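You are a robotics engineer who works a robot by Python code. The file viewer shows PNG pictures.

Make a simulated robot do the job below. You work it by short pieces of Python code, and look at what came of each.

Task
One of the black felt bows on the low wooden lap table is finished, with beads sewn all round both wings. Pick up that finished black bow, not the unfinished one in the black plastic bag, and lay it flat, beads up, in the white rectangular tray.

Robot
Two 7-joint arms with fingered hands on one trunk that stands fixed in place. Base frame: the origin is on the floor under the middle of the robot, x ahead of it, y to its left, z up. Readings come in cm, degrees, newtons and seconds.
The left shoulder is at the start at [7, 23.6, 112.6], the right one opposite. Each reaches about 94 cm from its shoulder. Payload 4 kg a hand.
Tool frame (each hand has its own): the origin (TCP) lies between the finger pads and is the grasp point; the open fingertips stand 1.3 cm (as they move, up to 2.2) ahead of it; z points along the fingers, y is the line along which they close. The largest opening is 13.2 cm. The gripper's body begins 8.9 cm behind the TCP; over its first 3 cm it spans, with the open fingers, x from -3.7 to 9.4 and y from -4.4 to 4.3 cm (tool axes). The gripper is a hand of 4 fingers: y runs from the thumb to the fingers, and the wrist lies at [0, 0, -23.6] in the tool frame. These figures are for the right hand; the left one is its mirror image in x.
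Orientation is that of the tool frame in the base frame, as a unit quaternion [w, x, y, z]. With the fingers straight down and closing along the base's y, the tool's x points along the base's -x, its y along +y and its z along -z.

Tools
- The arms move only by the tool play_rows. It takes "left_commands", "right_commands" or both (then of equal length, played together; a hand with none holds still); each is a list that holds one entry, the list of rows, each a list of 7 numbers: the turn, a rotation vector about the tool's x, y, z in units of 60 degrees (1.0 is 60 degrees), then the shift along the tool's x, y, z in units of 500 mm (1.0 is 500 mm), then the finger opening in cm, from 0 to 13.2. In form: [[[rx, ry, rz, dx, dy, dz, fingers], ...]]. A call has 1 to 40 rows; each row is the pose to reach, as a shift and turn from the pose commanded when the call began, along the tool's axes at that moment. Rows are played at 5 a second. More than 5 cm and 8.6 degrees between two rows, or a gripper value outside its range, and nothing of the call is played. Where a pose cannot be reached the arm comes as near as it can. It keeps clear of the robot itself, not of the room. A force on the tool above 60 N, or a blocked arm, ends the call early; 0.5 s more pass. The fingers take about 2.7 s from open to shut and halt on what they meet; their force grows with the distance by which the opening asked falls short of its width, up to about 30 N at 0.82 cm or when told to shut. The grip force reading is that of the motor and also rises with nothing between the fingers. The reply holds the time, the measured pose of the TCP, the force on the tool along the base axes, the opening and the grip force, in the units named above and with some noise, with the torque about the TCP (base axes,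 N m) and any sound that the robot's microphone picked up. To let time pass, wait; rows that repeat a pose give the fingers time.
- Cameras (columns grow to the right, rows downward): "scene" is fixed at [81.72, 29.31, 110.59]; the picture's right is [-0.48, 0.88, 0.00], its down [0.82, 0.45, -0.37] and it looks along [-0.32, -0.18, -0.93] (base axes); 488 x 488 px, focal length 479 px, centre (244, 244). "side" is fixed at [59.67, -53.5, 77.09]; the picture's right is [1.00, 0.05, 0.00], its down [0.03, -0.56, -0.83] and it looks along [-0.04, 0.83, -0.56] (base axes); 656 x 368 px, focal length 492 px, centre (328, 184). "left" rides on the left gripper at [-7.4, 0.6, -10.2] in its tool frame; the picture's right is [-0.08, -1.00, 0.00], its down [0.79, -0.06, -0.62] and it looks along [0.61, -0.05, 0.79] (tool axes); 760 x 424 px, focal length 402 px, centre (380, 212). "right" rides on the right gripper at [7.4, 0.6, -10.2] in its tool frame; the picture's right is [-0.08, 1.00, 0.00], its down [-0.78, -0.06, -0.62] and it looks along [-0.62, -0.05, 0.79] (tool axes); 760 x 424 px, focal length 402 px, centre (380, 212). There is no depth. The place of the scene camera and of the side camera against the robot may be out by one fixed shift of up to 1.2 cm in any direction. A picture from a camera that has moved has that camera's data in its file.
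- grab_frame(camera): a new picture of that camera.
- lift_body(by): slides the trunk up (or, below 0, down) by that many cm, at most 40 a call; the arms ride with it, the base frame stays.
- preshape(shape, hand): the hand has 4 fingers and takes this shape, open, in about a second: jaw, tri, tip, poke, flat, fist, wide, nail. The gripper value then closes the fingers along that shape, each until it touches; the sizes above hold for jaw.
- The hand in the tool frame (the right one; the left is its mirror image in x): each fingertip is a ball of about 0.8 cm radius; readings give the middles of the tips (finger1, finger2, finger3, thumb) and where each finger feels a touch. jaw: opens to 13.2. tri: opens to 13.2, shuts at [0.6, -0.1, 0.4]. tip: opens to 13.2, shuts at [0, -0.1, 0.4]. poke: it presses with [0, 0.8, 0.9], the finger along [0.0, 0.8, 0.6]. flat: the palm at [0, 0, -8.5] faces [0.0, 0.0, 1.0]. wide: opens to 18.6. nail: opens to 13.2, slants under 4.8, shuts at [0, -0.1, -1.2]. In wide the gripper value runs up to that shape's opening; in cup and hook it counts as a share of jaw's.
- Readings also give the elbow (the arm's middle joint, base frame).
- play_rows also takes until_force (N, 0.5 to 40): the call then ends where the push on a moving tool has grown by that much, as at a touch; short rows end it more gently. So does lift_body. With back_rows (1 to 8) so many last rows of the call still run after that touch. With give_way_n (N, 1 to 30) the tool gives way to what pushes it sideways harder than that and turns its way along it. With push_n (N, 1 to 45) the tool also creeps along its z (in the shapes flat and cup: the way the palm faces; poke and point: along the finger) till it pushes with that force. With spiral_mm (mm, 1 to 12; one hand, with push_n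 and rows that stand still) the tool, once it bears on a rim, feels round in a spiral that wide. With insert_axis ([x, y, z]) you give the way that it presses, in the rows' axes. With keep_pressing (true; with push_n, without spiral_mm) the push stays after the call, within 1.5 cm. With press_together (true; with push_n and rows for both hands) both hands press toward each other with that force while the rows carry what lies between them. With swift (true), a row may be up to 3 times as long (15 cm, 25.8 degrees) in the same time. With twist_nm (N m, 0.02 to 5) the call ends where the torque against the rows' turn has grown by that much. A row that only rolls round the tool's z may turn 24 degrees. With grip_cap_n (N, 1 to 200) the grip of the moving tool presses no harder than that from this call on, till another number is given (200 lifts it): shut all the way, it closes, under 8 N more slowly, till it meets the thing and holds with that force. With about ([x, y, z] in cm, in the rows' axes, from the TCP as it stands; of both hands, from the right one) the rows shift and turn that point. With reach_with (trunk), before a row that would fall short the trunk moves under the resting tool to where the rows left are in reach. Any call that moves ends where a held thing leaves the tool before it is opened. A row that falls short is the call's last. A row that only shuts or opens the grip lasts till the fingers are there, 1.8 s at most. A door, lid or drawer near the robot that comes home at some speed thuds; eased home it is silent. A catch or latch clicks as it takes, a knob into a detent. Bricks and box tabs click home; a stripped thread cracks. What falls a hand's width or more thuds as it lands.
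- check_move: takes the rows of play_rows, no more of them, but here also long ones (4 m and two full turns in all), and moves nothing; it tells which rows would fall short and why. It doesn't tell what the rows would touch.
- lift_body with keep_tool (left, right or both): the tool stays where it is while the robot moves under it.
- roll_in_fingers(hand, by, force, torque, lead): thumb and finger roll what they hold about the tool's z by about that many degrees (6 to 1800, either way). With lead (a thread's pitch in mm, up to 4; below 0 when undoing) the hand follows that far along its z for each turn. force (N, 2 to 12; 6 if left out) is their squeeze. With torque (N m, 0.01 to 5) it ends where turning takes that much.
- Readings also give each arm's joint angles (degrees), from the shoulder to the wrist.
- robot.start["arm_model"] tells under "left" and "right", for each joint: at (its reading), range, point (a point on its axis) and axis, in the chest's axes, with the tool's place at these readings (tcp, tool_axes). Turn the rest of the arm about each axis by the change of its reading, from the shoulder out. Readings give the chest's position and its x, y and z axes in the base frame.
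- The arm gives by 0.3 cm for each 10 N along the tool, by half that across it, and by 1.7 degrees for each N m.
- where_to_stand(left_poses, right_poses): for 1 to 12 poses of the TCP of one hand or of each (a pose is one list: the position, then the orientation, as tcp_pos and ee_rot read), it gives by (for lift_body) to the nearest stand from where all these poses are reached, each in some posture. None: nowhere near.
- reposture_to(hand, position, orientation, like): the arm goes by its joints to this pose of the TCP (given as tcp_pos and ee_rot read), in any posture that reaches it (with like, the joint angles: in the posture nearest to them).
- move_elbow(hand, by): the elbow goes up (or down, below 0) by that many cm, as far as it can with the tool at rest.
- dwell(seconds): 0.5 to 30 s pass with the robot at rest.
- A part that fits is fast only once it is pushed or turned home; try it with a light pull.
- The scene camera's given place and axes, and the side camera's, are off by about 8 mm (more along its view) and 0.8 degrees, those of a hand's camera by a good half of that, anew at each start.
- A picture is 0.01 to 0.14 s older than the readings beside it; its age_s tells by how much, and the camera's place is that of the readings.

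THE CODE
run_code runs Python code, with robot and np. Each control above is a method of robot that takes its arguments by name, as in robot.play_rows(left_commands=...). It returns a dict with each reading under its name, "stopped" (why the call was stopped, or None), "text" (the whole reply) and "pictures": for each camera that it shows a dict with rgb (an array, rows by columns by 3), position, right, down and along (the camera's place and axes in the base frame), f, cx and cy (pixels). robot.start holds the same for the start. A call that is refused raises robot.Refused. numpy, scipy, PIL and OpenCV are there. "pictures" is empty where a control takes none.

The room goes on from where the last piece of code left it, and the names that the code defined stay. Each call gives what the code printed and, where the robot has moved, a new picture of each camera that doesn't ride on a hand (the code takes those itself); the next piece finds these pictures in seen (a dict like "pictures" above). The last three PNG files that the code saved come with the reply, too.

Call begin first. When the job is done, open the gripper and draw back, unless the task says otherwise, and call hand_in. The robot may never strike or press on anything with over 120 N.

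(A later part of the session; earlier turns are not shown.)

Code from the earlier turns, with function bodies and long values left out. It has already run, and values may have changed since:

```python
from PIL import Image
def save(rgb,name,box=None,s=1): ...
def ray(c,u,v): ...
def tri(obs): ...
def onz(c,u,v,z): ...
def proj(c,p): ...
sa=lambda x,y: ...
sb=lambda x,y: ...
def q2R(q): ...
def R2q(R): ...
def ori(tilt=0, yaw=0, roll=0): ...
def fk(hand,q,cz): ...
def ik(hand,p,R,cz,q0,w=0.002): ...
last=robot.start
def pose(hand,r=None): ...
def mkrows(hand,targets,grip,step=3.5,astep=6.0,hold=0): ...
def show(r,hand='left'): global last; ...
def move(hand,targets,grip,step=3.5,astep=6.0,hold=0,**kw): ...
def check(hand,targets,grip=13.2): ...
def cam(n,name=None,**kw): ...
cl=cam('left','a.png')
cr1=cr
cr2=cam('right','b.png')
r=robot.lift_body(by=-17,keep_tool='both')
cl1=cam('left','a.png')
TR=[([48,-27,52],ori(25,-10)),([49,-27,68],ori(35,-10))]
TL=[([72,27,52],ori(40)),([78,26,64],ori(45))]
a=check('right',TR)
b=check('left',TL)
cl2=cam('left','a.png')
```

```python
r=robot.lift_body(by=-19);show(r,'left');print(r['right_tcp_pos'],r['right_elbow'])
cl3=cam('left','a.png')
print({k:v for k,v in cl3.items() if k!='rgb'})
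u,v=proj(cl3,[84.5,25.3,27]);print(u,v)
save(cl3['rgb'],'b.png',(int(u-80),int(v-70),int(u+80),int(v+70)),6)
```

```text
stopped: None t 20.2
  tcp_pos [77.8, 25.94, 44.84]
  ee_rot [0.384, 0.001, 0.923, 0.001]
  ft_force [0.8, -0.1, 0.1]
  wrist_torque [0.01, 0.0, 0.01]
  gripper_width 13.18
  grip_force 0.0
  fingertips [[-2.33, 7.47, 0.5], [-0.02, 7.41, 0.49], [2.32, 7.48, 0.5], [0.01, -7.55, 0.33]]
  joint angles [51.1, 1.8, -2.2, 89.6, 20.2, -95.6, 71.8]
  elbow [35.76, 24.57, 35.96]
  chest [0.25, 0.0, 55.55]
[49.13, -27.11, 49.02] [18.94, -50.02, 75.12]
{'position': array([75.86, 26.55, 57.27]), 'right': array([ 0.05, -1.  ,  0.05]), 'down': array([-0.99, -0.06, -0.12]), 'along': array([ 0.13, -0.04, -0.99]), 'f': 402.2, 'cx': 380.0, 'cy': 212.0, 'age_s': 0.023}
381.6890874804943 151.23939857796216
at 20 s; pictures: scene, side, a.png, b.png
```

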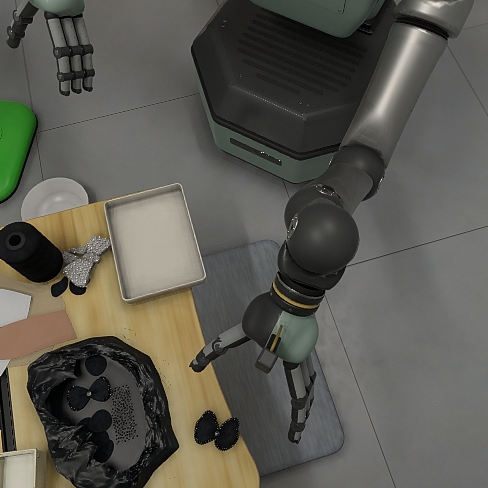

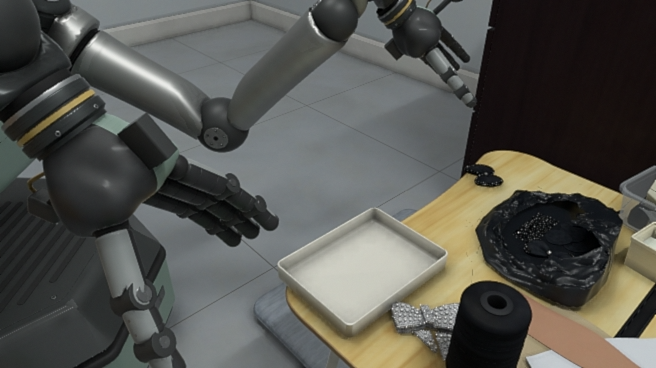

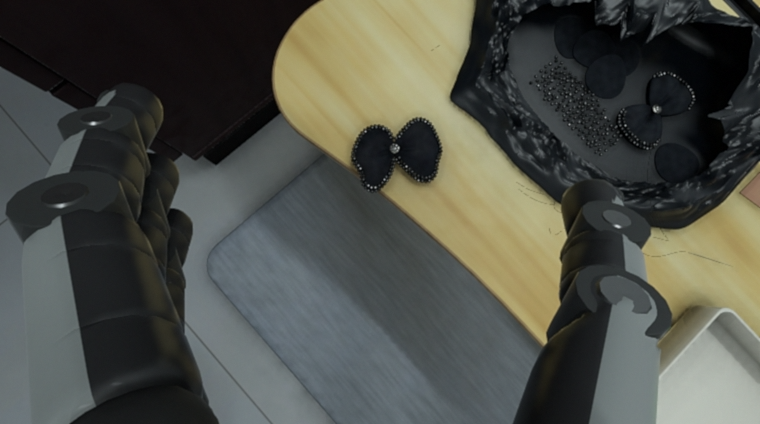

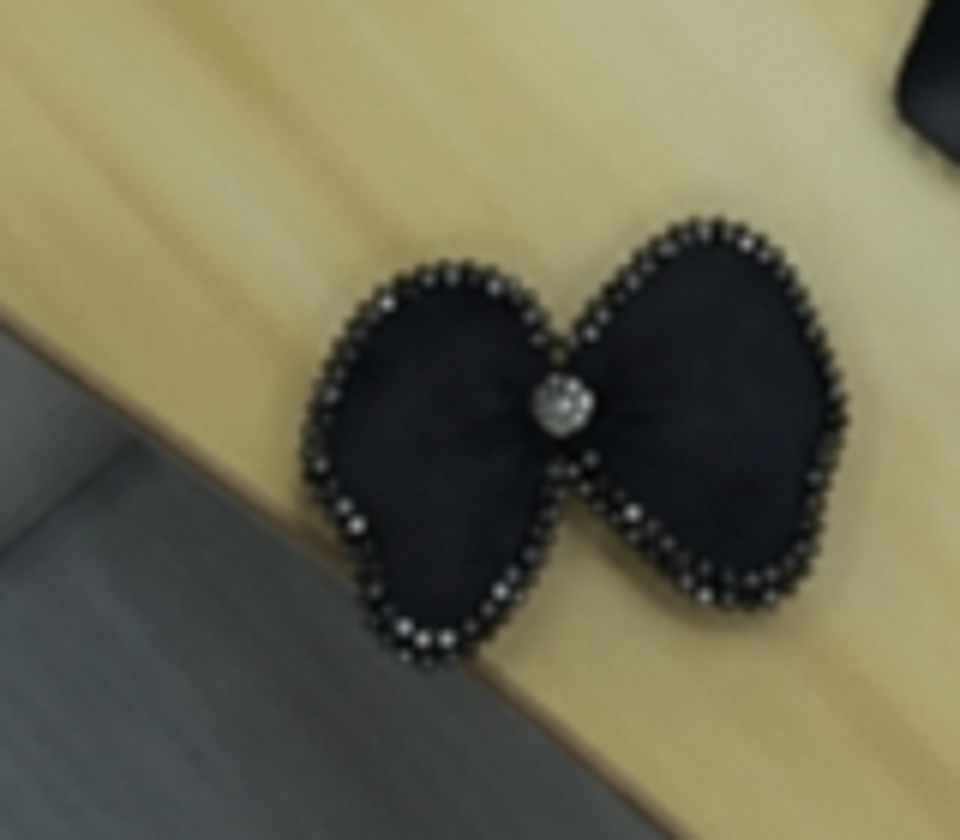

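```python
B=np.array([84.6,24.4,27.])
def closeup(c,name,p=None,half=5.5,W=900):
    p=B if p is None else p
    u,v=proj(c,p);d=(np.array(p)-c['position'])@c['along'];h=int(c['f']*half/d)
    box=(int(u-h),int(v-h),int(u+h),int(v+h));s=W/(2*h)
    rgb=(255*(np.asarray(c['rgb'])/255.)**0.7).astype(np.uint8)
    save(rgb,name,box,s);c['box']=box;c['s']=s
    return box,s
def px(c,x,y): return (c,c['box'][0]+x/c['s'],c['box'][1]+y/c['s'])
move('left',[([76,25,35],ori(62))],13.2,hold=2)
c4=cam('left');print(closeup(c4,'a.png'),c4['position'])
move('left',[([85,24.5,35],ori(38))],13.2,hold=2)
c5=cam('left','c.png');print(closeup(c5,'b.png'),c5['position'])
```

```text
stopped: None t 22.9
  tcp_pos [76.15, 24.98, 35.06]
  ee_rot [0.514, -0.003, 0.858, 0.0]
  ft_force [0.0, 0.0, 0.6]
  wrist_torque [-0.03, 0.02, -0.01]
  gripper_width 13.18
  grip_force 0.1
  fingertips [[-2.33, 7.47, 0.5], [-0.02, 7.41, 0.49], [2.32, 7.48, 0.5], [0.01, -7.55, 0.33]]
  joint angles [27.1, 3.3, 1.3, 102.6, -8.7, -67.4, 99.2]
  elbow [25.54, 25.64, 26.0]
  chest [0.15, -0.05, 55.36]
  > left joints allow a turn about the tool's z of: [360.0, 0.0]
((293, 35, 481, 223), 4.787234042553192) [70.66 25.66 46.36]
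stopped: None t 24.2
  tcp_pos [85.03, 24.38, 35.22]
  ee_rot [0.326, 0.001, 0.945, -0.001]
  ft_force [1.0, 0.4, -0.5]
  wrist_torque [0.0, -0.03, -0.02]
  gripper_width 13.18
  grip_force 0.1
  fingertips [[-2.33, 7.47, 0.5], [-0.02, 7.41, 0.49], [2.32, 7.48, 0.5], [0.01, -7.55, 0.33]]
  joint angles [56.4, 1.4, 1.2, 63.6, -8.2, -81.8, 96.4]
  elbow [37.87, 24.37, 38.71]
  chest [0.18, -0.06, 55.36]
  > left joints allow a turn about the tool's z of: [360.0, -230.0]
((266, 103, 480, 317), 4.205607476635514) [84.62 25.03 47.53]
at 24 s; pictures: scene, side, a.png, c.png, b.png
```

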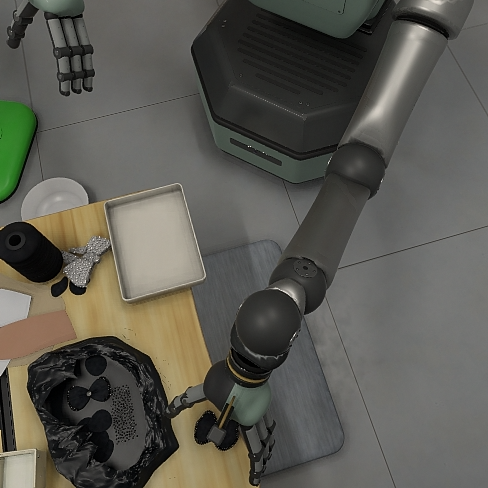

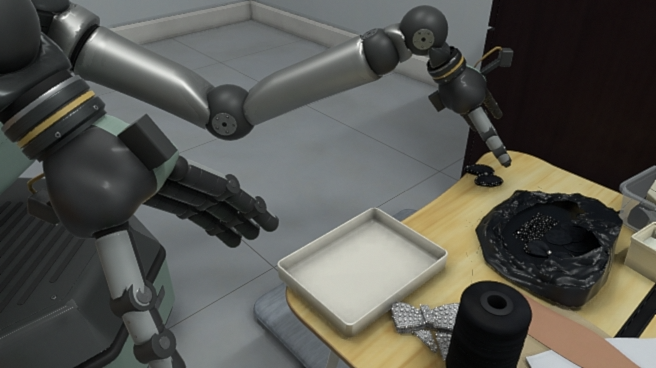

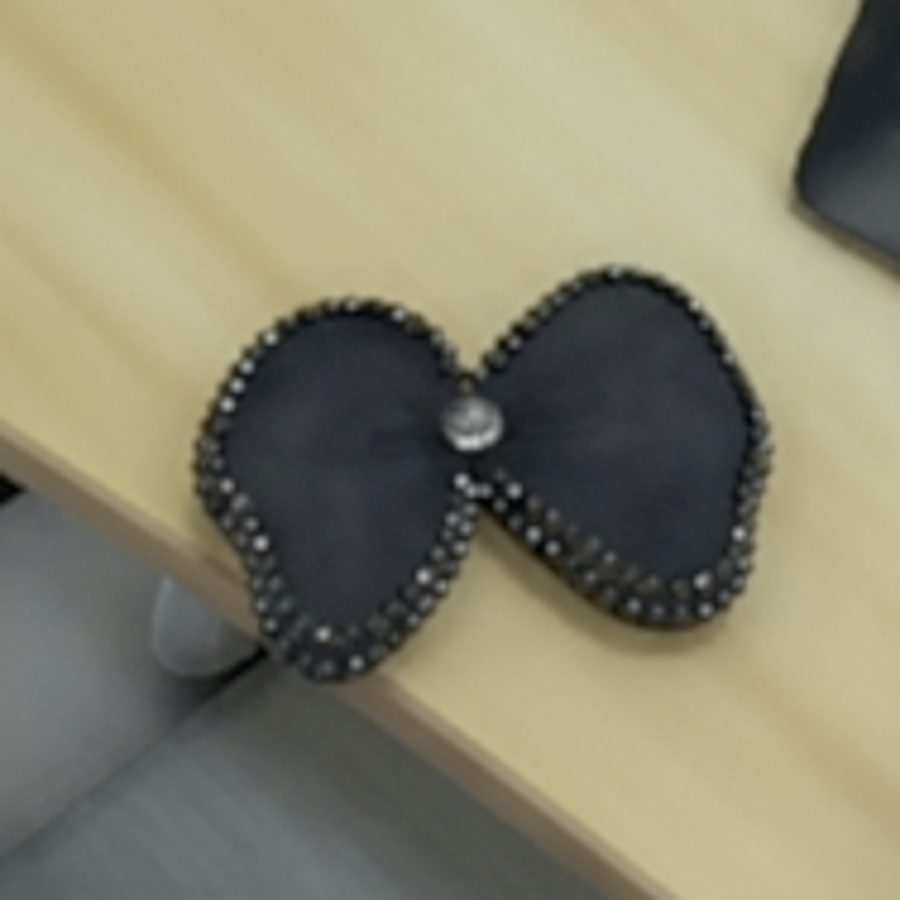

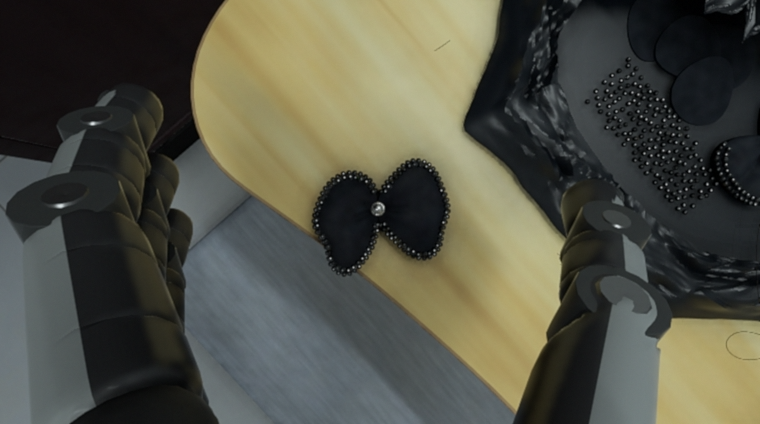

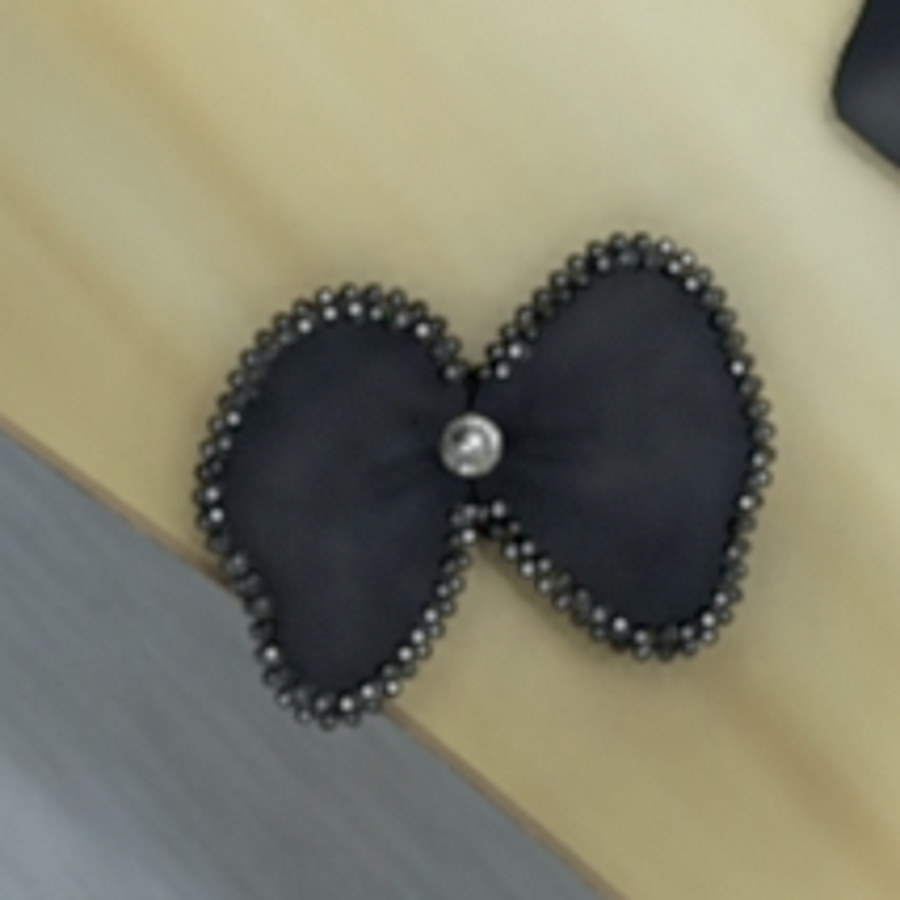

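```python
cl3['box']=(301,81);cl3['s']=6
obs=[px(cl3,563,404),px(c4,471,424),px(c5,470,444),(cl2,380,190.5),(cl,398.5,25)]
print(tri(obs),tri(obs[:3]),tri(obs[1:3]))
for n,a,b in [('Ltipbead',(325,634),(347,704)),('Lside',(227,486),(212,495)),('Rtip',(702,580),(708,621)),('Rtop',(698,303),(692,284)),('bagtip',(797,185),(835,92))]:
    print(n,tri([px(c4,*a),px(c5,*b)]))
# table edge: intersect top edge points with heights
for z in [25,25.5,26,26.5]:
    e4=[onz(*px(c4,*p),z) for p in [(0,418),(230,585),(380,692),(680,900)]]
    e5=[onz(*px(c5,*p),z) for p in [(0,413),(215,565),(395,703),(628,900)]]
    a=np.polyfit([p[1] for p in e5],[p[0] for p in e5],2)
    print(z,[round(p[0]-np.polyval(a,p[1]),2) for p in e4])
out=[(195,500),(205,440),(240,365),(290,305),(350,283),(410,295),(470,365),(530,300),(590,245),(640,232),(700,265),(750,350),(775,440),(760,520),(735,620),(670,660),(610,645),(485,545),(440,640),(390,700),(335,727),(280,705),(250,620)]
for p in out: print(p,onz(*px(c5,*p),26.6)[:2])
save(c4['rgb'],'a.png')
```

```text
(array([84.69, 24.35, 27.14]), [0.08, 0.23, 0.19, 0.11, 0.5]) (array([84.72, 24.24, 27.38]), [0.08, 0.02, 0.06]) (array([84.73, 24.2 , 27.39]), [0.02, 0.02])
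Ltipbead (array([81.59, 25.63, 27.56]), [0.16, 0.16])
Lside (array([83.93, 27.17, 26.9 ]), [0.08, 0.08])
Rtip (array([82.78, 21.34, 27.41]), [0.12, 0.12])
Rtop (array([86.79, 21.55, 27.44]), [0.1, 0.1])
bagtip (array([89.31, 19.95, 26.97]), [0.02, 0.02])
25 [np.float64(1.21), np.float64(0.95), np.float64(0.94), np.float64(1.24)]
25.5 [np.float64(0.85), np.float64(0.6), np.float64(0.58), np.float64(0.88)]
26 [np.float64(0.49), np.float64(0.24), np.float64(0.23), np.float64(0.51)]
26.5 [np.float64(0.13), np.float64(-0.11), np.float64(-0.13), np.float64(0.15)]
(195, 500) [83.85 27.49]
(205, 440) [84.6  27.41]
(240, 365) [85.54 27.03]
(290, 305) [86.32 26.46]
(350, 283) [86.63 25.74]
(410, 295) [86.53 25.  ]
(470, 365) [85.71 24.21]
(530, 300) [86.56 23.51]
(590, 245) [87.29 22.8 ]
(640, 232) [87.49 22.19]
(700, 265) [87.13 21.42]
(750, 350) [86.11 20.73]
(775, 440) [85.   20.35]
(760, 520) [84.   20.48]
(735, 620) [82.73 20.72]
(670, 660) [82.19 21.51]
(610, 645) [82.34 22.27]
(485, 545) [83.5  23.89]
(440, 640) [82.29 24.38]
(390, 700) [81.52 24.96]
(335, 727) [81.15 25.62]
(280, 705) [81.39 26.31]
(250, 620) [82.41 26.73]
at 24 s; pictures: a.png
```

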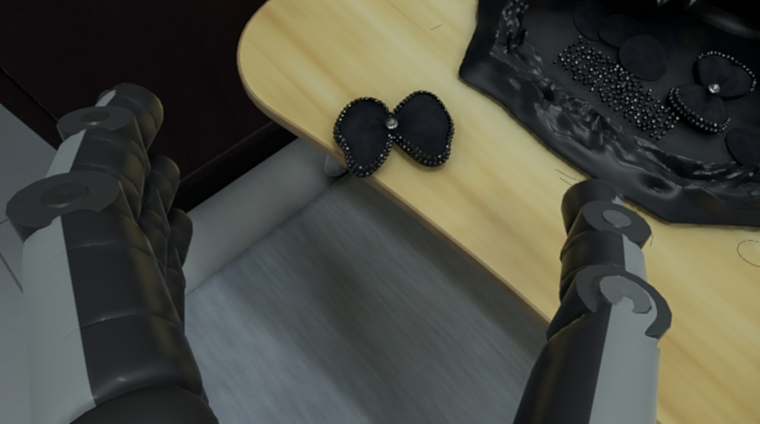

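```python
move('left',[([83,25,38],ori(32,8))],13.2)
r=robot.preshape(shape='tip',hand='left');show(r)
def tips(r=None):
    r=r or last;p,R=pose('left',r)
    return R.apply(np.array(r['left_fingertips']))+p
def grip(w,n=3,**kw):
    r=robot.play_rows(left_commands=[[[0,0,0,0,0,0,w]]*n],**kw);show(r);return r
print(tips())
for w in [9.0,7.0]:
    grip(w);print(tips())
c6=cam('left','a.png')
s=cam('side','b.png',box=(400,0,600,220),s=4)
```

```text
stopped: None t 25.1
  tcp_pos [82.98, 25.06, 37.71]
  ee_rot [0.275, -0.067, 0.959, 0.021]
  ft_force [-0.1, -0.5, 0.3]
  wrist_torque [0.01, 0.01, 0.01]
  gripper_width 13.18
  grip_force 0.0
  fingertips [[-2.33, 7.47, 0.5], [-0.02, 7.41, 0.49], [2.32, 7.48, 0.5], [0.01, -7.55, 0.33]]
  joint angles [60.4, 2.7, -4.3, 63.2, -2.6, -91.7, 101.9]
  elbow [38.5, 25.2, 40.88]
  chest [0.19, -0.06, 55.36]
  > left joints allow a turn about the tool's z of: [360.0, -220.0]
stopped: None t 26.0
  tcp_pos [83.0, 25.06, 37.71]
  ee_rot [0.275, -0.067, 0.959, 0.021]
  ft_force [-1.5, -0.4, 0.6]
  wrist_torque [-0.02, 0.02, -0.04]
  gripper_width 13.19
  grip_force 0.1
  fingertips [[-2.22, 10.04, -1.14], [-0.02, 7.41, 0.49], [2.25, 10.12, -1.07], [0.02, -7.66, 0.34]]
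  joint angles [60.4, 2.7, -4.2, 63.2, -2.7, -91.7, 101.9]
  elbow [38.5, 25.2, 40.88]
  chest [0.19, -0.06, 55.36]
[[82.86 35.17 39.89]
 [82.24 32.44 37.33]
 [79.13 34.73 37.46]
 [84.23 17.5  37.38]]
stopped: None t 27.9
  tcp_pos [83.0, 25.06, 37.7]
  ee_rot [0.275, -0.067, 0.959, 0.021]
  ft_force [0.0, -0.8, 0.4]
  wrist_torque [0.01, 0.01, -0.01]
  gripper_width 8.86
  grip_force 0.1
  fingertips [[-2.32, 10.14, -1.0], [-0.09, 5.24, 0.56], [2.29, 10.12, -0.98], [-0.01, -5.37, 0.31]]
  joint angles [60.4, 2.7, -4.2, 63.2, -2.7, -91.7, 101.9]
  elbow [38.5, 25.2, 40.88]
  chest [0.19, -0.06, 55.36]
  > left joints allow a turn about the tool's z of: [360.0, -220.0]
[[83.   35.29 39.81]
 [82.64 30.3  37.29]
 [79.15 34.74 37.35]
 [83.92 19.77 37.42]]
stopped: None t 30.0
  tcp_pos [83.0, 25.06, 37.7]
  ee_rot [0.275, -0.067, 0.959, 0.021]
  ft_force [-1.1, 0.3, 0.6]
  wrist_torque [0.01, 0.03, 0.01]
  gripper_width 6.98
  grip_force 0.0
  fingertips [[-2.31, 10.04, -1.05], [0.0, 4.27, 0.46], [2.36, 9.9, -0.88], [0.02, -4.5, 0.34]]
  joint angles [60.4, 2.7, -4.2, 63.2, -2.7, -91.7, 101.9]
  elbow [38.5, 25.2, 40.88]
  chest [0.19, -0.06, 55.36]
  > left joints allow a turn about the tool's z of: [360.0, -220.0]
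[[82.98 35.19 39.85]
 [82.64 29.32 37.32]
 [79.17 34.52 37.23]
 [83.79 20.63 37.39]]
at 30 s; pictures: scene, side, a.png, b.png
```

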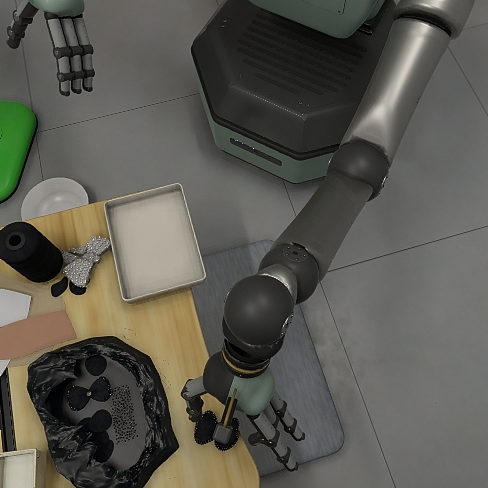

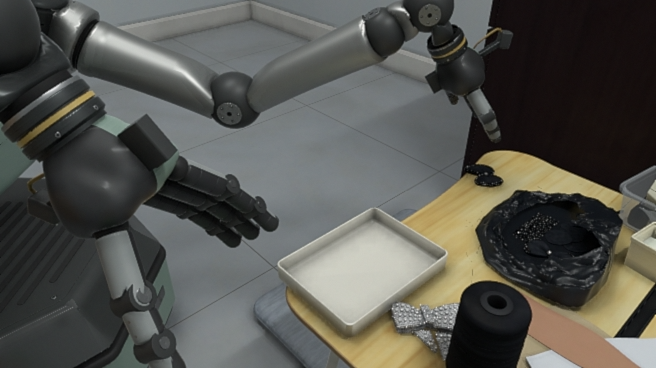

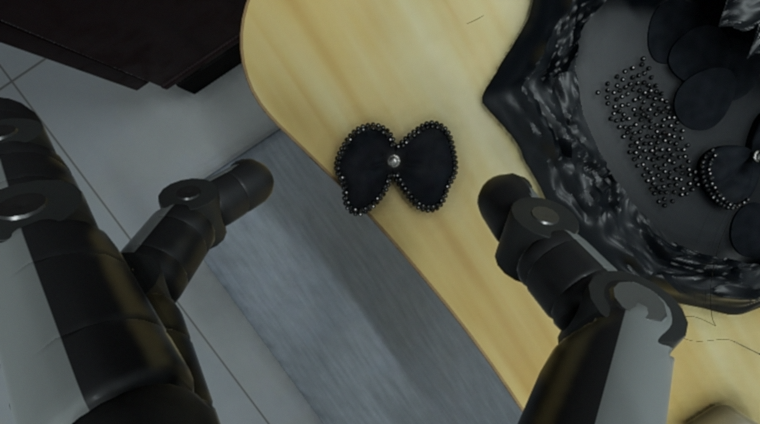

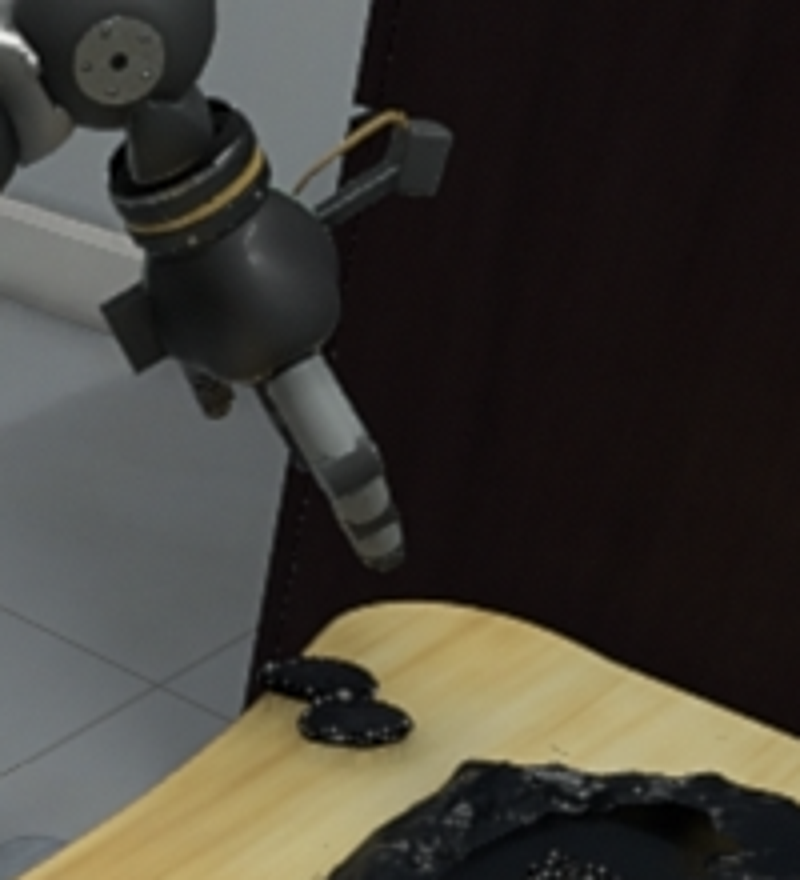

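```python
from PIL import ImageDraw
def overlay(c,name,pts,box=(150,60,610,330),s=2.2,rad=0.8,g=0.55):
    rgb=(255*(np.asarray(c['rgb'])/255.)**g).astype(np.uint8)
    im=Image.fromarray(rgb).crop(box);im=im.resize((int(im.width*s),int(im.height*s)),Image.BICUBIC);d=ImageDraw.Draw(im)
    for p in pts:
        u,v=proj(c,p);rr=c['f']*rad/((np.array(p)-c['position'])@c['along'])*s
        x=(u-box[0])*s;y=(v-box[1])*s
        d.ellipse([x-rr,y-rr,x+rr,y+rr],outline=(255,0,0));d.ellipse([x-2,y-2,x+2,y+2],fill=(255,0,0))
    im.save(name)
T=tips()
overlay(c6,'a.png',[T[1],T[3]])
print([proj(c6,t) for t in T])
for uv in [(484,100),(510,135),(530,180),(555,235),(600,280)]: print(onz(c6,*uv,26.6))
print('gem',onz(c6,393.5,161,27.39))
print(c6['position'],last['left_tcp_pos'])
```

```text
[(np.float64(-21.546056994958406), np.float64(121.85826149745824)), (np.float64(245.71737750329154), np.float64(181.47683816905652)), (np.float64(65.63035209893184), np.float64(254.76996276809362)), (np.float64(518.828309190087), np.float64(201.7202730055824))]
[89.11 19.79 26.6 ]
[87.48 17.83 26.6 ]
[85.18 16.02 26.6 ]
[82.28 13.71 26.6 ]
[80.13 10.26 26.6 ]
gem [84.57 24.25 27.39]
[83.8  25.7  50.21] [83.0, 25.06, 37.7]
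at 30 s; pictures: a.png
```

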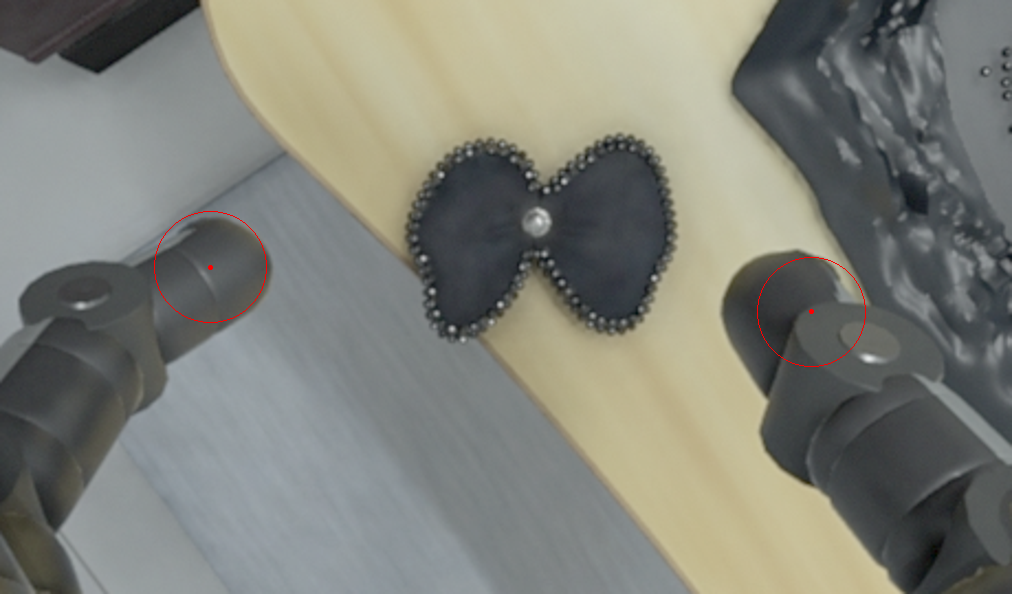

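```python
import cv2
def outline(c,z=27.1,p=B,thr=62):
    g=cv2.GaussianBlur(np.asarray(c['rgb']).astype(np.float32).mean(2),(0,0),0.7)
    # rectify onto plane z
    N=500;res=0.024
    xs=p[0]+(N/2-np.arange(N))*res;ys=p[1]+(N/2-np.arange(N))*res
    X,Y=np.meshgrid(xs,ys,indexing='ij');Q=np.stack([X,Y,np.full_like(X,z)],-1)-c['position']
    dd=Q@c['along'];U=c['cx']+c['f']*(Q@c['right'])/dd;V=c['cy']+c['f']*(Q@c['down'])/dd
    U=(U-0.5).astype(np.float32);V=(V-0.5).astype(np.float32)
    im=cv2.remap(np.asarray(c['rgb']).astype(np.uint8),U,V,cv2.INTER_CUBIC)
    gg=cv2.remap(g,U,V,cv2.INTER_LINEAR)
    m=(gg<thr).astype(np.uint8);m=cv2.morphologyEx(m,cv2.MORPH_CLOSE,np.ones((9,9),np.uint8))
    cs,_=cv2.findContours(m,cv2.RETR_EXTERNAL,cv2.CHAIN_APPROX_NONE)
    cs=[k for k in cs if cv2.pointPolygonTest(k,(N/2+40,N/2),False)>0]
    k=cs[0][:,0,:];M=cv2.moments(cs[0])
    cen=np.array([p[0]+(N/2-M['m01']/M['m00'])*res,p[1]+(N/2-M['m10']/M['m00'])*res])
    pts=np.c_[xs[k[:,1]],ys[k[:,0]]]
    im=(255*(im/255.)**0.6).astype(np.uint8)
    return im,pts,cen,(lambda q:(int((N/2-(q[1]-p[1])/res)*2),int((N/2-(q[0]-p[0])/res)*2)))
im,pts,cen,tp=outline(c5,thr=52)
print(cen)
im=cv2.resize(im,None,fx=2,fy=2,interpolation=cv2.INTER_CUBIC)
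for q in pts: cv2.circle(im,tp(q),1,(0,255,0),-1)
cv2.circle(im,tp(cen),5,(255,0,0),-1)
def contact(cen,yaw,off,sgn,rad=0.85):
    a=np.radians(yaw);d=np.array([-np.sin(a),np.cos(a)])*sgn;n=np.array([np.cos(a),np.sin(a)])
    for s in np.arange(6,0,-0.01):
        q=cen+n*off+d*s;dist=np.linalg.norm(pts-q,axis=1)
        if dist.min()<rad:
            k=pts[dist<rad+0.04].mean(0);nn=(q-k)/np.linalg.norm(q-k)
            return q,s,np.degrees(np.arctan2(nn@n,nn@d))
for yaw in [0,5,8,11,14,18]:
    for off in [-0.3,0,0.3]:
        a=contact(cen,yaw,off,1);b=contact(cen,yaw,off,-1)
        print(yaw,off,'width %.2f mid %.2f  normals %.0f %.0f'%(a[1]+b[1]-1.7,(a[1]-b[1])/2,a[2],b[2]),a[0],b[0])
for sg in (1,-1): cv2.circle(im,tp(contact(cen,10,0,sg)[0]),int(0.85/0.012),(255,0,0),2)
Image.fromarray(im).save('a.png')
```

```text
[84.39 23.96]
0 -0.3 width 6.82 mid 0.07  normals 2 -11 [84.09 28.29] [84.09 19.77]
0 0 width 6.83 mid 0.05  normals 12 -7 [84.39 28.28] [84.39 19.75]
0 0.3 width 6.86 mid -0.03  normals 16 -8 [84.69 28.21] [84.69 19.65]
5 -0.3 width 6.90 mid 0.06  normals -2 -29 [83.71 28.28] [84.46 19.71]
5 0 width 6.98 mid 0.01  normals 3 -8 [84.01 28.29] [84.76 19.65]
5 0.3 width 6.95 mid -0.00  normals 15 10 [84.31 28.29] [85.06 19.67]
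8 -0.3 width 6.97 mid 0.02  normals -7 -16 [83.48 28.24] [84.69 19.65]
8 0 width 7.02 mid 0.01  normals 0 3 [83.78 28.29] [84.99 19.65]
8 0.3 width 6.93 mid 0.01  normals 9 6 [84.08 28.29] [85.28 19.74]
11 -0.3 width 6.99 mid 0.00  normals -8 -4 [83.26 28.17] [84.92 19.64]
11 0 width 6.97 mid 0.02  normals -1 4 [83.55 28.24] [85.21 19.73]
11 0.3 width 6.94 mid 0.03  normals 3 5 [83.85 28.29] [85.5  19.81]
14 -0.3 width 7.01 mid 0.03  normals 8 -1 [83.03 28.15] [85.14 19.7 ]
14 0 width 6.97 mid 0.03  normals -5 2 [83.33 28.2 ] [85.43 19.79]
14 0.3 width 6.96 mid 0.03  normals 4 1 [83.62 28.26] [85.72 19.86]
18 -0.3 width 7.01 mid 0.06  normals -4 -2 [82.73 28.07] [85.43 19.79]
18 0 width 7.01 mid 0.04  normals 12 -2 [83.03 28.15] [85.72 19.86]
18 0.3 width 6.99 mid 0.01  normals -1 7 [83.32 28.2 ] [86.01 19.94]
at 30 s; pictures: a.png
```

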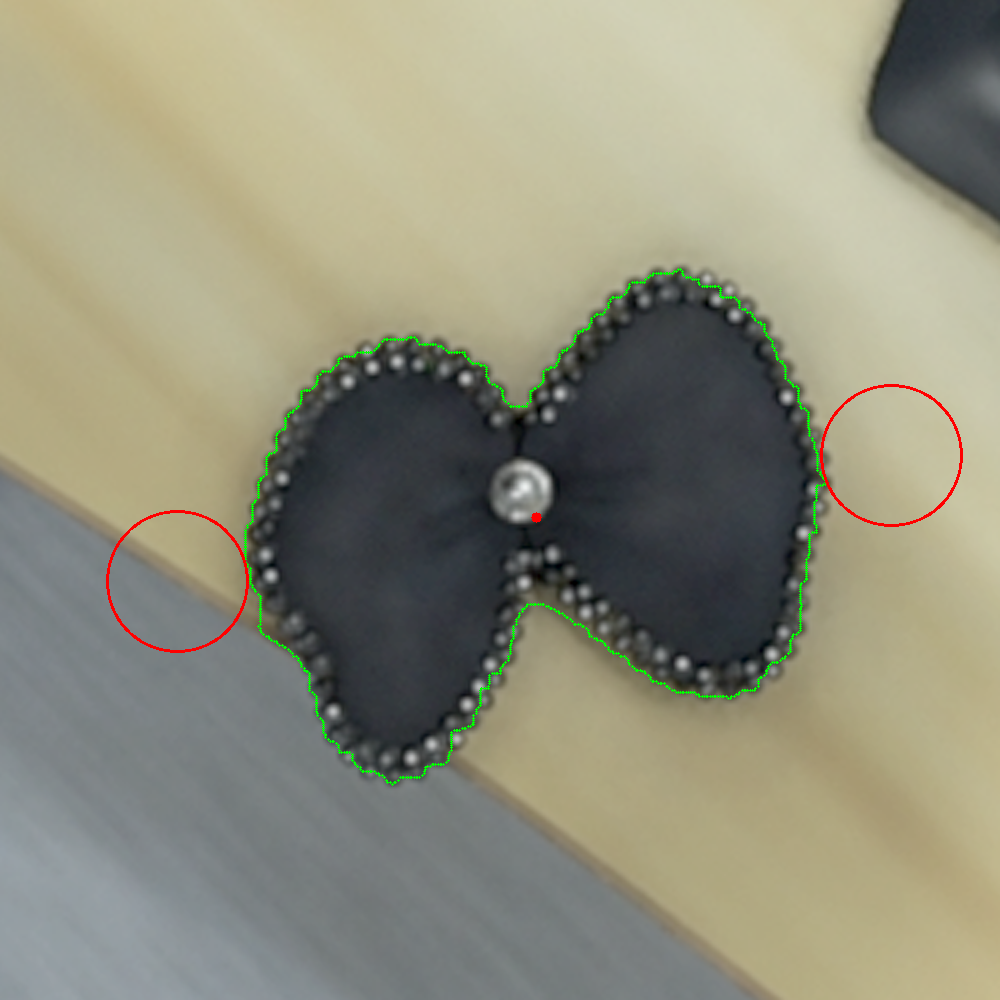

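```python
q0=np.array(last['left_joint angles'])
for cz in [55,65,72,80]:
  for yaw in [-25,-45,-60]:
    q,e=ik('left',np.array([60,-2.5,27.8]),ori(27,yaw),cz,np.array([40,0,-20,80,0,-80,80.]))
    pts=fk('left',q,cz)[2]
    print(cz,yaw,q,round(e,2),pts[3],pts[4])
for t in [24,26,28]:
    check('left',[([84.2,23.95,27.4],ori(t,8))],9.0)
print('t2',tri([(cl,490,174),(cl1,579,164),(cl2,496,370)]))
print('t3',tri([(cl,563,111),(cl1,709,56),(cl3,725,308)]))
print('t1',onz(cl1,717,328,29.3),'t4',onz(cl,645,210,29.3),onz(cl2,695,414,29.3))
```

```text
55 -25 [  28.08  -10.73  -26.08  103.53    6.3  -106.49   88.07] 0.0 [25.58 15.64 26.54] [45.01  4.2  43.46]
55 -45 [  26.04  -20.28  -12.39  102.04   -0.39 -108.22   63.18] 0.0 [24.1  10.79 27.37] [46.63  6.1  43.65]
55 -60 [  28.71  -22.     -9.24   98.53   10.52 -111.78   37.57] 0.0 [25.25  9.98 28.5 ] [48.31  6.18 44.25]
65 -25 [ 19.6   -8.28 -26.81  98.43   5.66 -92.74  87.75] 0.0 [21.26 17.06 33.83] [43.98  4.63 44.97]
65 -45 [ 17.55 -18.95 -10.35  96.87  -6.66 -94.94  64.57] 0.0 [19.95 11.65 34.86] [45.81  6.94 45.05]
65 -60 [ 20.49 -22.    -7.77  93.3   12.95 -99.12  30.25] 0.0 [21.28 10.06 36.15] [47.38  5.96 45.98]
72 -25 [ 15.64  -7.46 -26.49  92.12   4.86 -82.52  87.59] 0.0 [19.1  17.56 39.84] [43.44  4.85 46.24]
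72 -45 [ 14.34 -16.89  -9.08  90.34 -12.27 -84.93  68.  ] 0.0 [18.36 12.89 40.78] [45.55  7.8  46.19]
72 -60 [ 19.57 -22.     5.94  84.11 -40.52 -88.91  69.55] 0.01 [20.92 10.75 42.66] [48.95 11.14 45.65]
80 -25 [ 13.47  -7.36 -25.66  81.93   3.77 -70.31  87.62] 0.0 [17.9  17.66 47.4 ] [43.1   5.04 47.86]
80 -45 [ 13.74 -12.65 -10.27  79.72 -16.79 -72.34  73.29] 0.0 [18.18 15.31 48.  ] [45.62  8.83 47.73]
80 -60 [ 17.39 -16.32   0.36  74.69 -29.38 -75.98  62.13] 0.0 [20.12 13.72 49.2 ] [48.12 10.94 47.5 ]
every row is in reach
left fingertips at the last pose, as now bent (base frame): [[84.4, 34.0, 29.4], [83.7, 28.1, 27.1], [80.3, 33.3, 27.4], [84.9, 19.4, 27.3]]
every row is in reach
left fingertips at the last pose, as now bent (base frame): [[84.4, 34.0, 29.4], [83.8, 28.1, 27.1], [80.3, 33.3, 27.3], [84.9, 19.4, 27.3]]
every row is in reach
left fingertips at the last pose, as now bent (base frame): [[84.3, 34.0, 29.5], [83.8, 28.1, 27.1], [80.3, 33.3, 27.2], [84.9, 19.4, 27.3]]
t2 (array([63.88,  9.38, 26.89]), [0.15, 0.09, 0.07])
t3 (array([73.76, -0.27, 28.52]), [0.31, 0.14, 0.24])
t1 [50.26 -3.05 29.3 ] t4 [ 59.89 -13.27  29.3 ] [ 60.59 -13.18  29.3 ]
at 30 s; pictures: scene, side
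```

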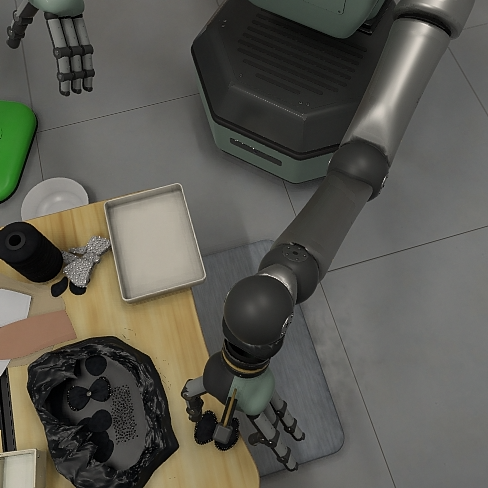

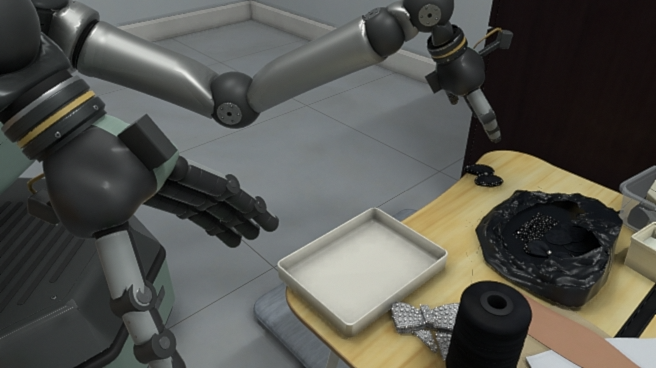

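```python
r=robot.lift_body(by=15);show(r)
TT=[([64,3,48],ori(33,-35))]
a=check('left',TT,9.0)
if 'every row' in a['text']:
    move('left',TT,13.2,hold=2)
    t1=cam('left','a.png')
    move('left',[([60,-2,39],ori(28,-42))],13.2,hold=2)
    t2=cam('left','b.png')
```

```text
stopped: None t 32.4
  tcp_pos [82.91, 24.9, 52.59]
  ee_rot [0.275, -0.067, 0.959, 0.021]
  ft_force [0.3, -0.1, 0.0]
  wrist_torque [0.0, 0.02, -0.02]
  gripper_width 6.98
  grip_force 0.0
  fingertips [[-2.27, 10.19, -1.18], [0.0, 4.27, 0.46], [2.36, 9.9, -0.88], [0.02, -4.5, 0.34]]
  joint angles [60.4, 2.8, -4.0, 63.3, -4.3, -91.8, 103.3]
  elbow [38.73, 25.07, 55.99]
  chest [0.1, -0.14, 70.23]
every row is in reach
left fingertips at the last pose, as now bent (base frame): [[70.9, 10.7, 50.4], [66.6, 6.4, 47.7], [67.7, 12.6, 47.6], [61.6, -0.7, 47.9]]
stopped: None t 35.7
  tcp_pos [64.04, 3.2, 48.32]
  ee_rot [0.272, 0.289, 0.914, -0.087]
  ft_force [0.3, -0.3, 0.4]
  wrist_torque [0.02, 0.02, 0.01]
  gripper_width 13.18
  grip_force 0.0
  fingertips [[-2.27, 10.19, -1.18], [-0.06, 7.44, 0.48], [2.36, 9.9, -0.88], [-0.09, -7.44, 0.47]]
  joint angles [34.0, -10.0, -18.2, 103.9, 31.5, -109.0, 49.0]
  elbow [28.45, 16.4, 43.8]
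  chest [0.18, 0.01, 70.58]
  > left joints allow a turn about the tool's z of: [30.0, -140.0]
stopped: None t 37.5
  tcp_pos [59.94, -2.13, 38.76]
  ee_rot [0.225, 0.347, 0.906, -0.087]
  ft_force [0.7, 0.5, 0.6]
  wrist_torque [0.01, 0.0, -0.01]
  gripper_width 13.18
  grip_force 0.1
  fingertips [[-2.27, 10.19, -1.18], [-0.06, 7.44, 0.48], [2.33, 10.01, -0.98], [-0.09, -7.44, 0.47]]
  joint angles [26.6, -10.4, -28.2, 99.4, 43.2, -103.4, 38.5]
  elbow [24.79, 15.97, 41.22]
  chest [0.15, -0.06, 70.33]
  > left joints allow a turn about the tool's z of: [0.0, -150.0]
at 37 s; pictures: scene, side, a.png, b.png
```

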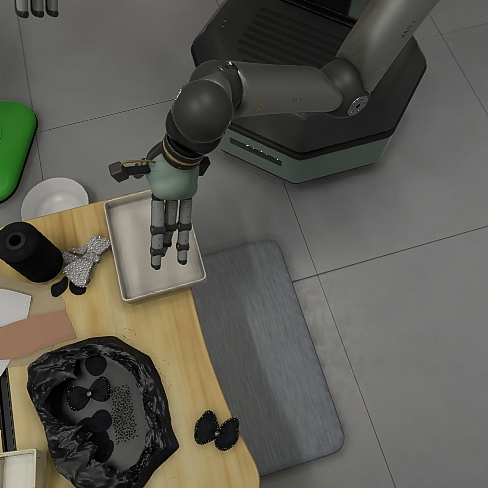

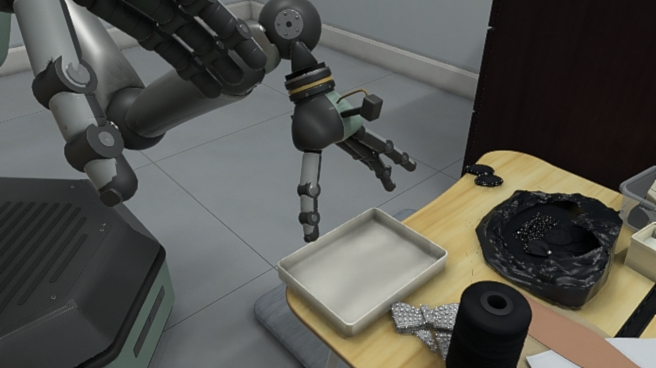

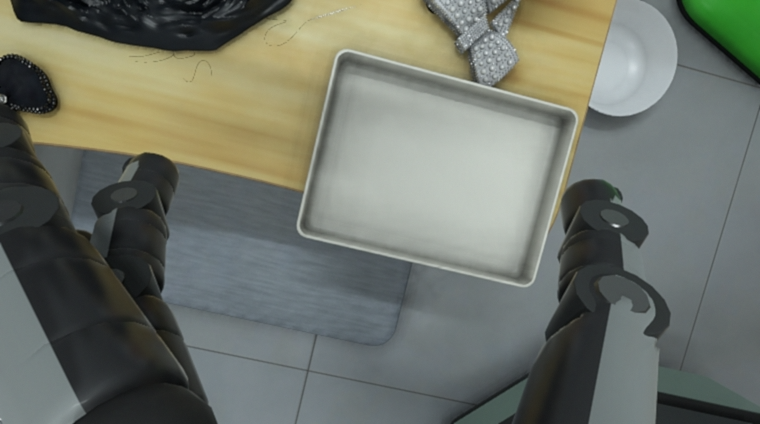

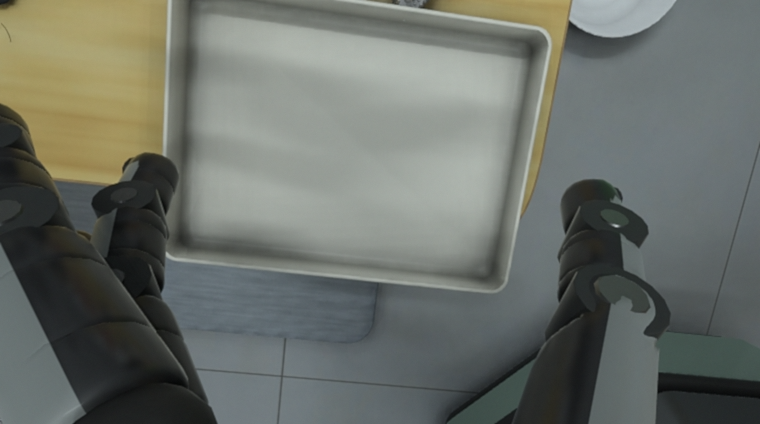

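```python
print(tri([(t1,576,112),(t2,548,32),(cl,645,210)]),tri([(t1,529,284),(t2,501,290),(cl1,717,328)]),tri([(t1,300,233),(t2,168,257)]),tri([(t1,343,52),(cl,563,111),(cl1,709,56),(cl3,725,308)]))
for z in [29.0,29.4]:
    print(z,[onz(t1,*uv,z)[:2] for uv in [(531,286),(298,234),(340,49),(579,110)]])
    print(z,[onz(t2,*uv,z)[:2] for uv in [(505,293),(165,258),(552,29)]])
grip(8.2)
s=cam('side','a.png',box=(250,40,470,300),s=3.5)
c=cam('left');T=tips();overlay(c,'b.png',[T[1],T[3]],box=(0,0,760,424),s=1.4)
print(T)
```

```text
(array([ 59.9 , -15.37,  26.39]), [0.06, 0.02, 0.05]) (array([49.88, -3.9 , 28.52]), [0.08, 0.22, 0.15]) (array([63.48,  9.84, 28.84]), [0.07, 0.07]) (array([73.81, -0.47, 28.29]), [0.07, 0.36, 0.14, 0.19])
29.0 [array([49.96, -3.87]), array([63.57,  9.96]), array([73.93, -0.38]), array([ 60.31, -14.18])]
29.0 [array([49.58, -3.99]), array([63.46,  9.94]), array([ 60.09, -14.35])]
29.4 [array([50.14, -3.78]), array([63.59,  9.87]), array([73.81, -0.33]), array([ 60.37, -13.96])]
29.4 [array([49.8 , -3.97]), array([63.43,  9.7 ]), array([ 60.12, -14.14])]
stopped: None t 39.6
  tcp_pos [59.97, -2.18, 38.7]
  ee_rot [0.225, 0.347, 0.906, -0.087]
  ft_force [0.3, 0.5, 0.3]
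  wrist_torque [-0.03, 0.02, -0.02]
  gripper_width 8.07
  grip_force 0.0
  fingertips [[-2.36, 10.2, -1.12], [0.02, 4.94, 0.48], [2.32, 10.31, -1.23], [0.0, -5.08, 0.4]]
  joint angles [26.7, -10.4, -28.1, 99.5, 43.2, -103.5, 38.5]
  elbow [24.79, 15.97, 41.22]
  chest [0.15, -0.06, 70.33]
  > left joints allow a turn about the tool's z of: [0.0, -150.0]
[[67.95  4.37 40.78]
 [63.43  1.36 38.26]
 [64.91  7.24 38.68]
 [56.71 -6.08 38.35]]
at 40 s; pictures: scene, side, a.png, b.png
```

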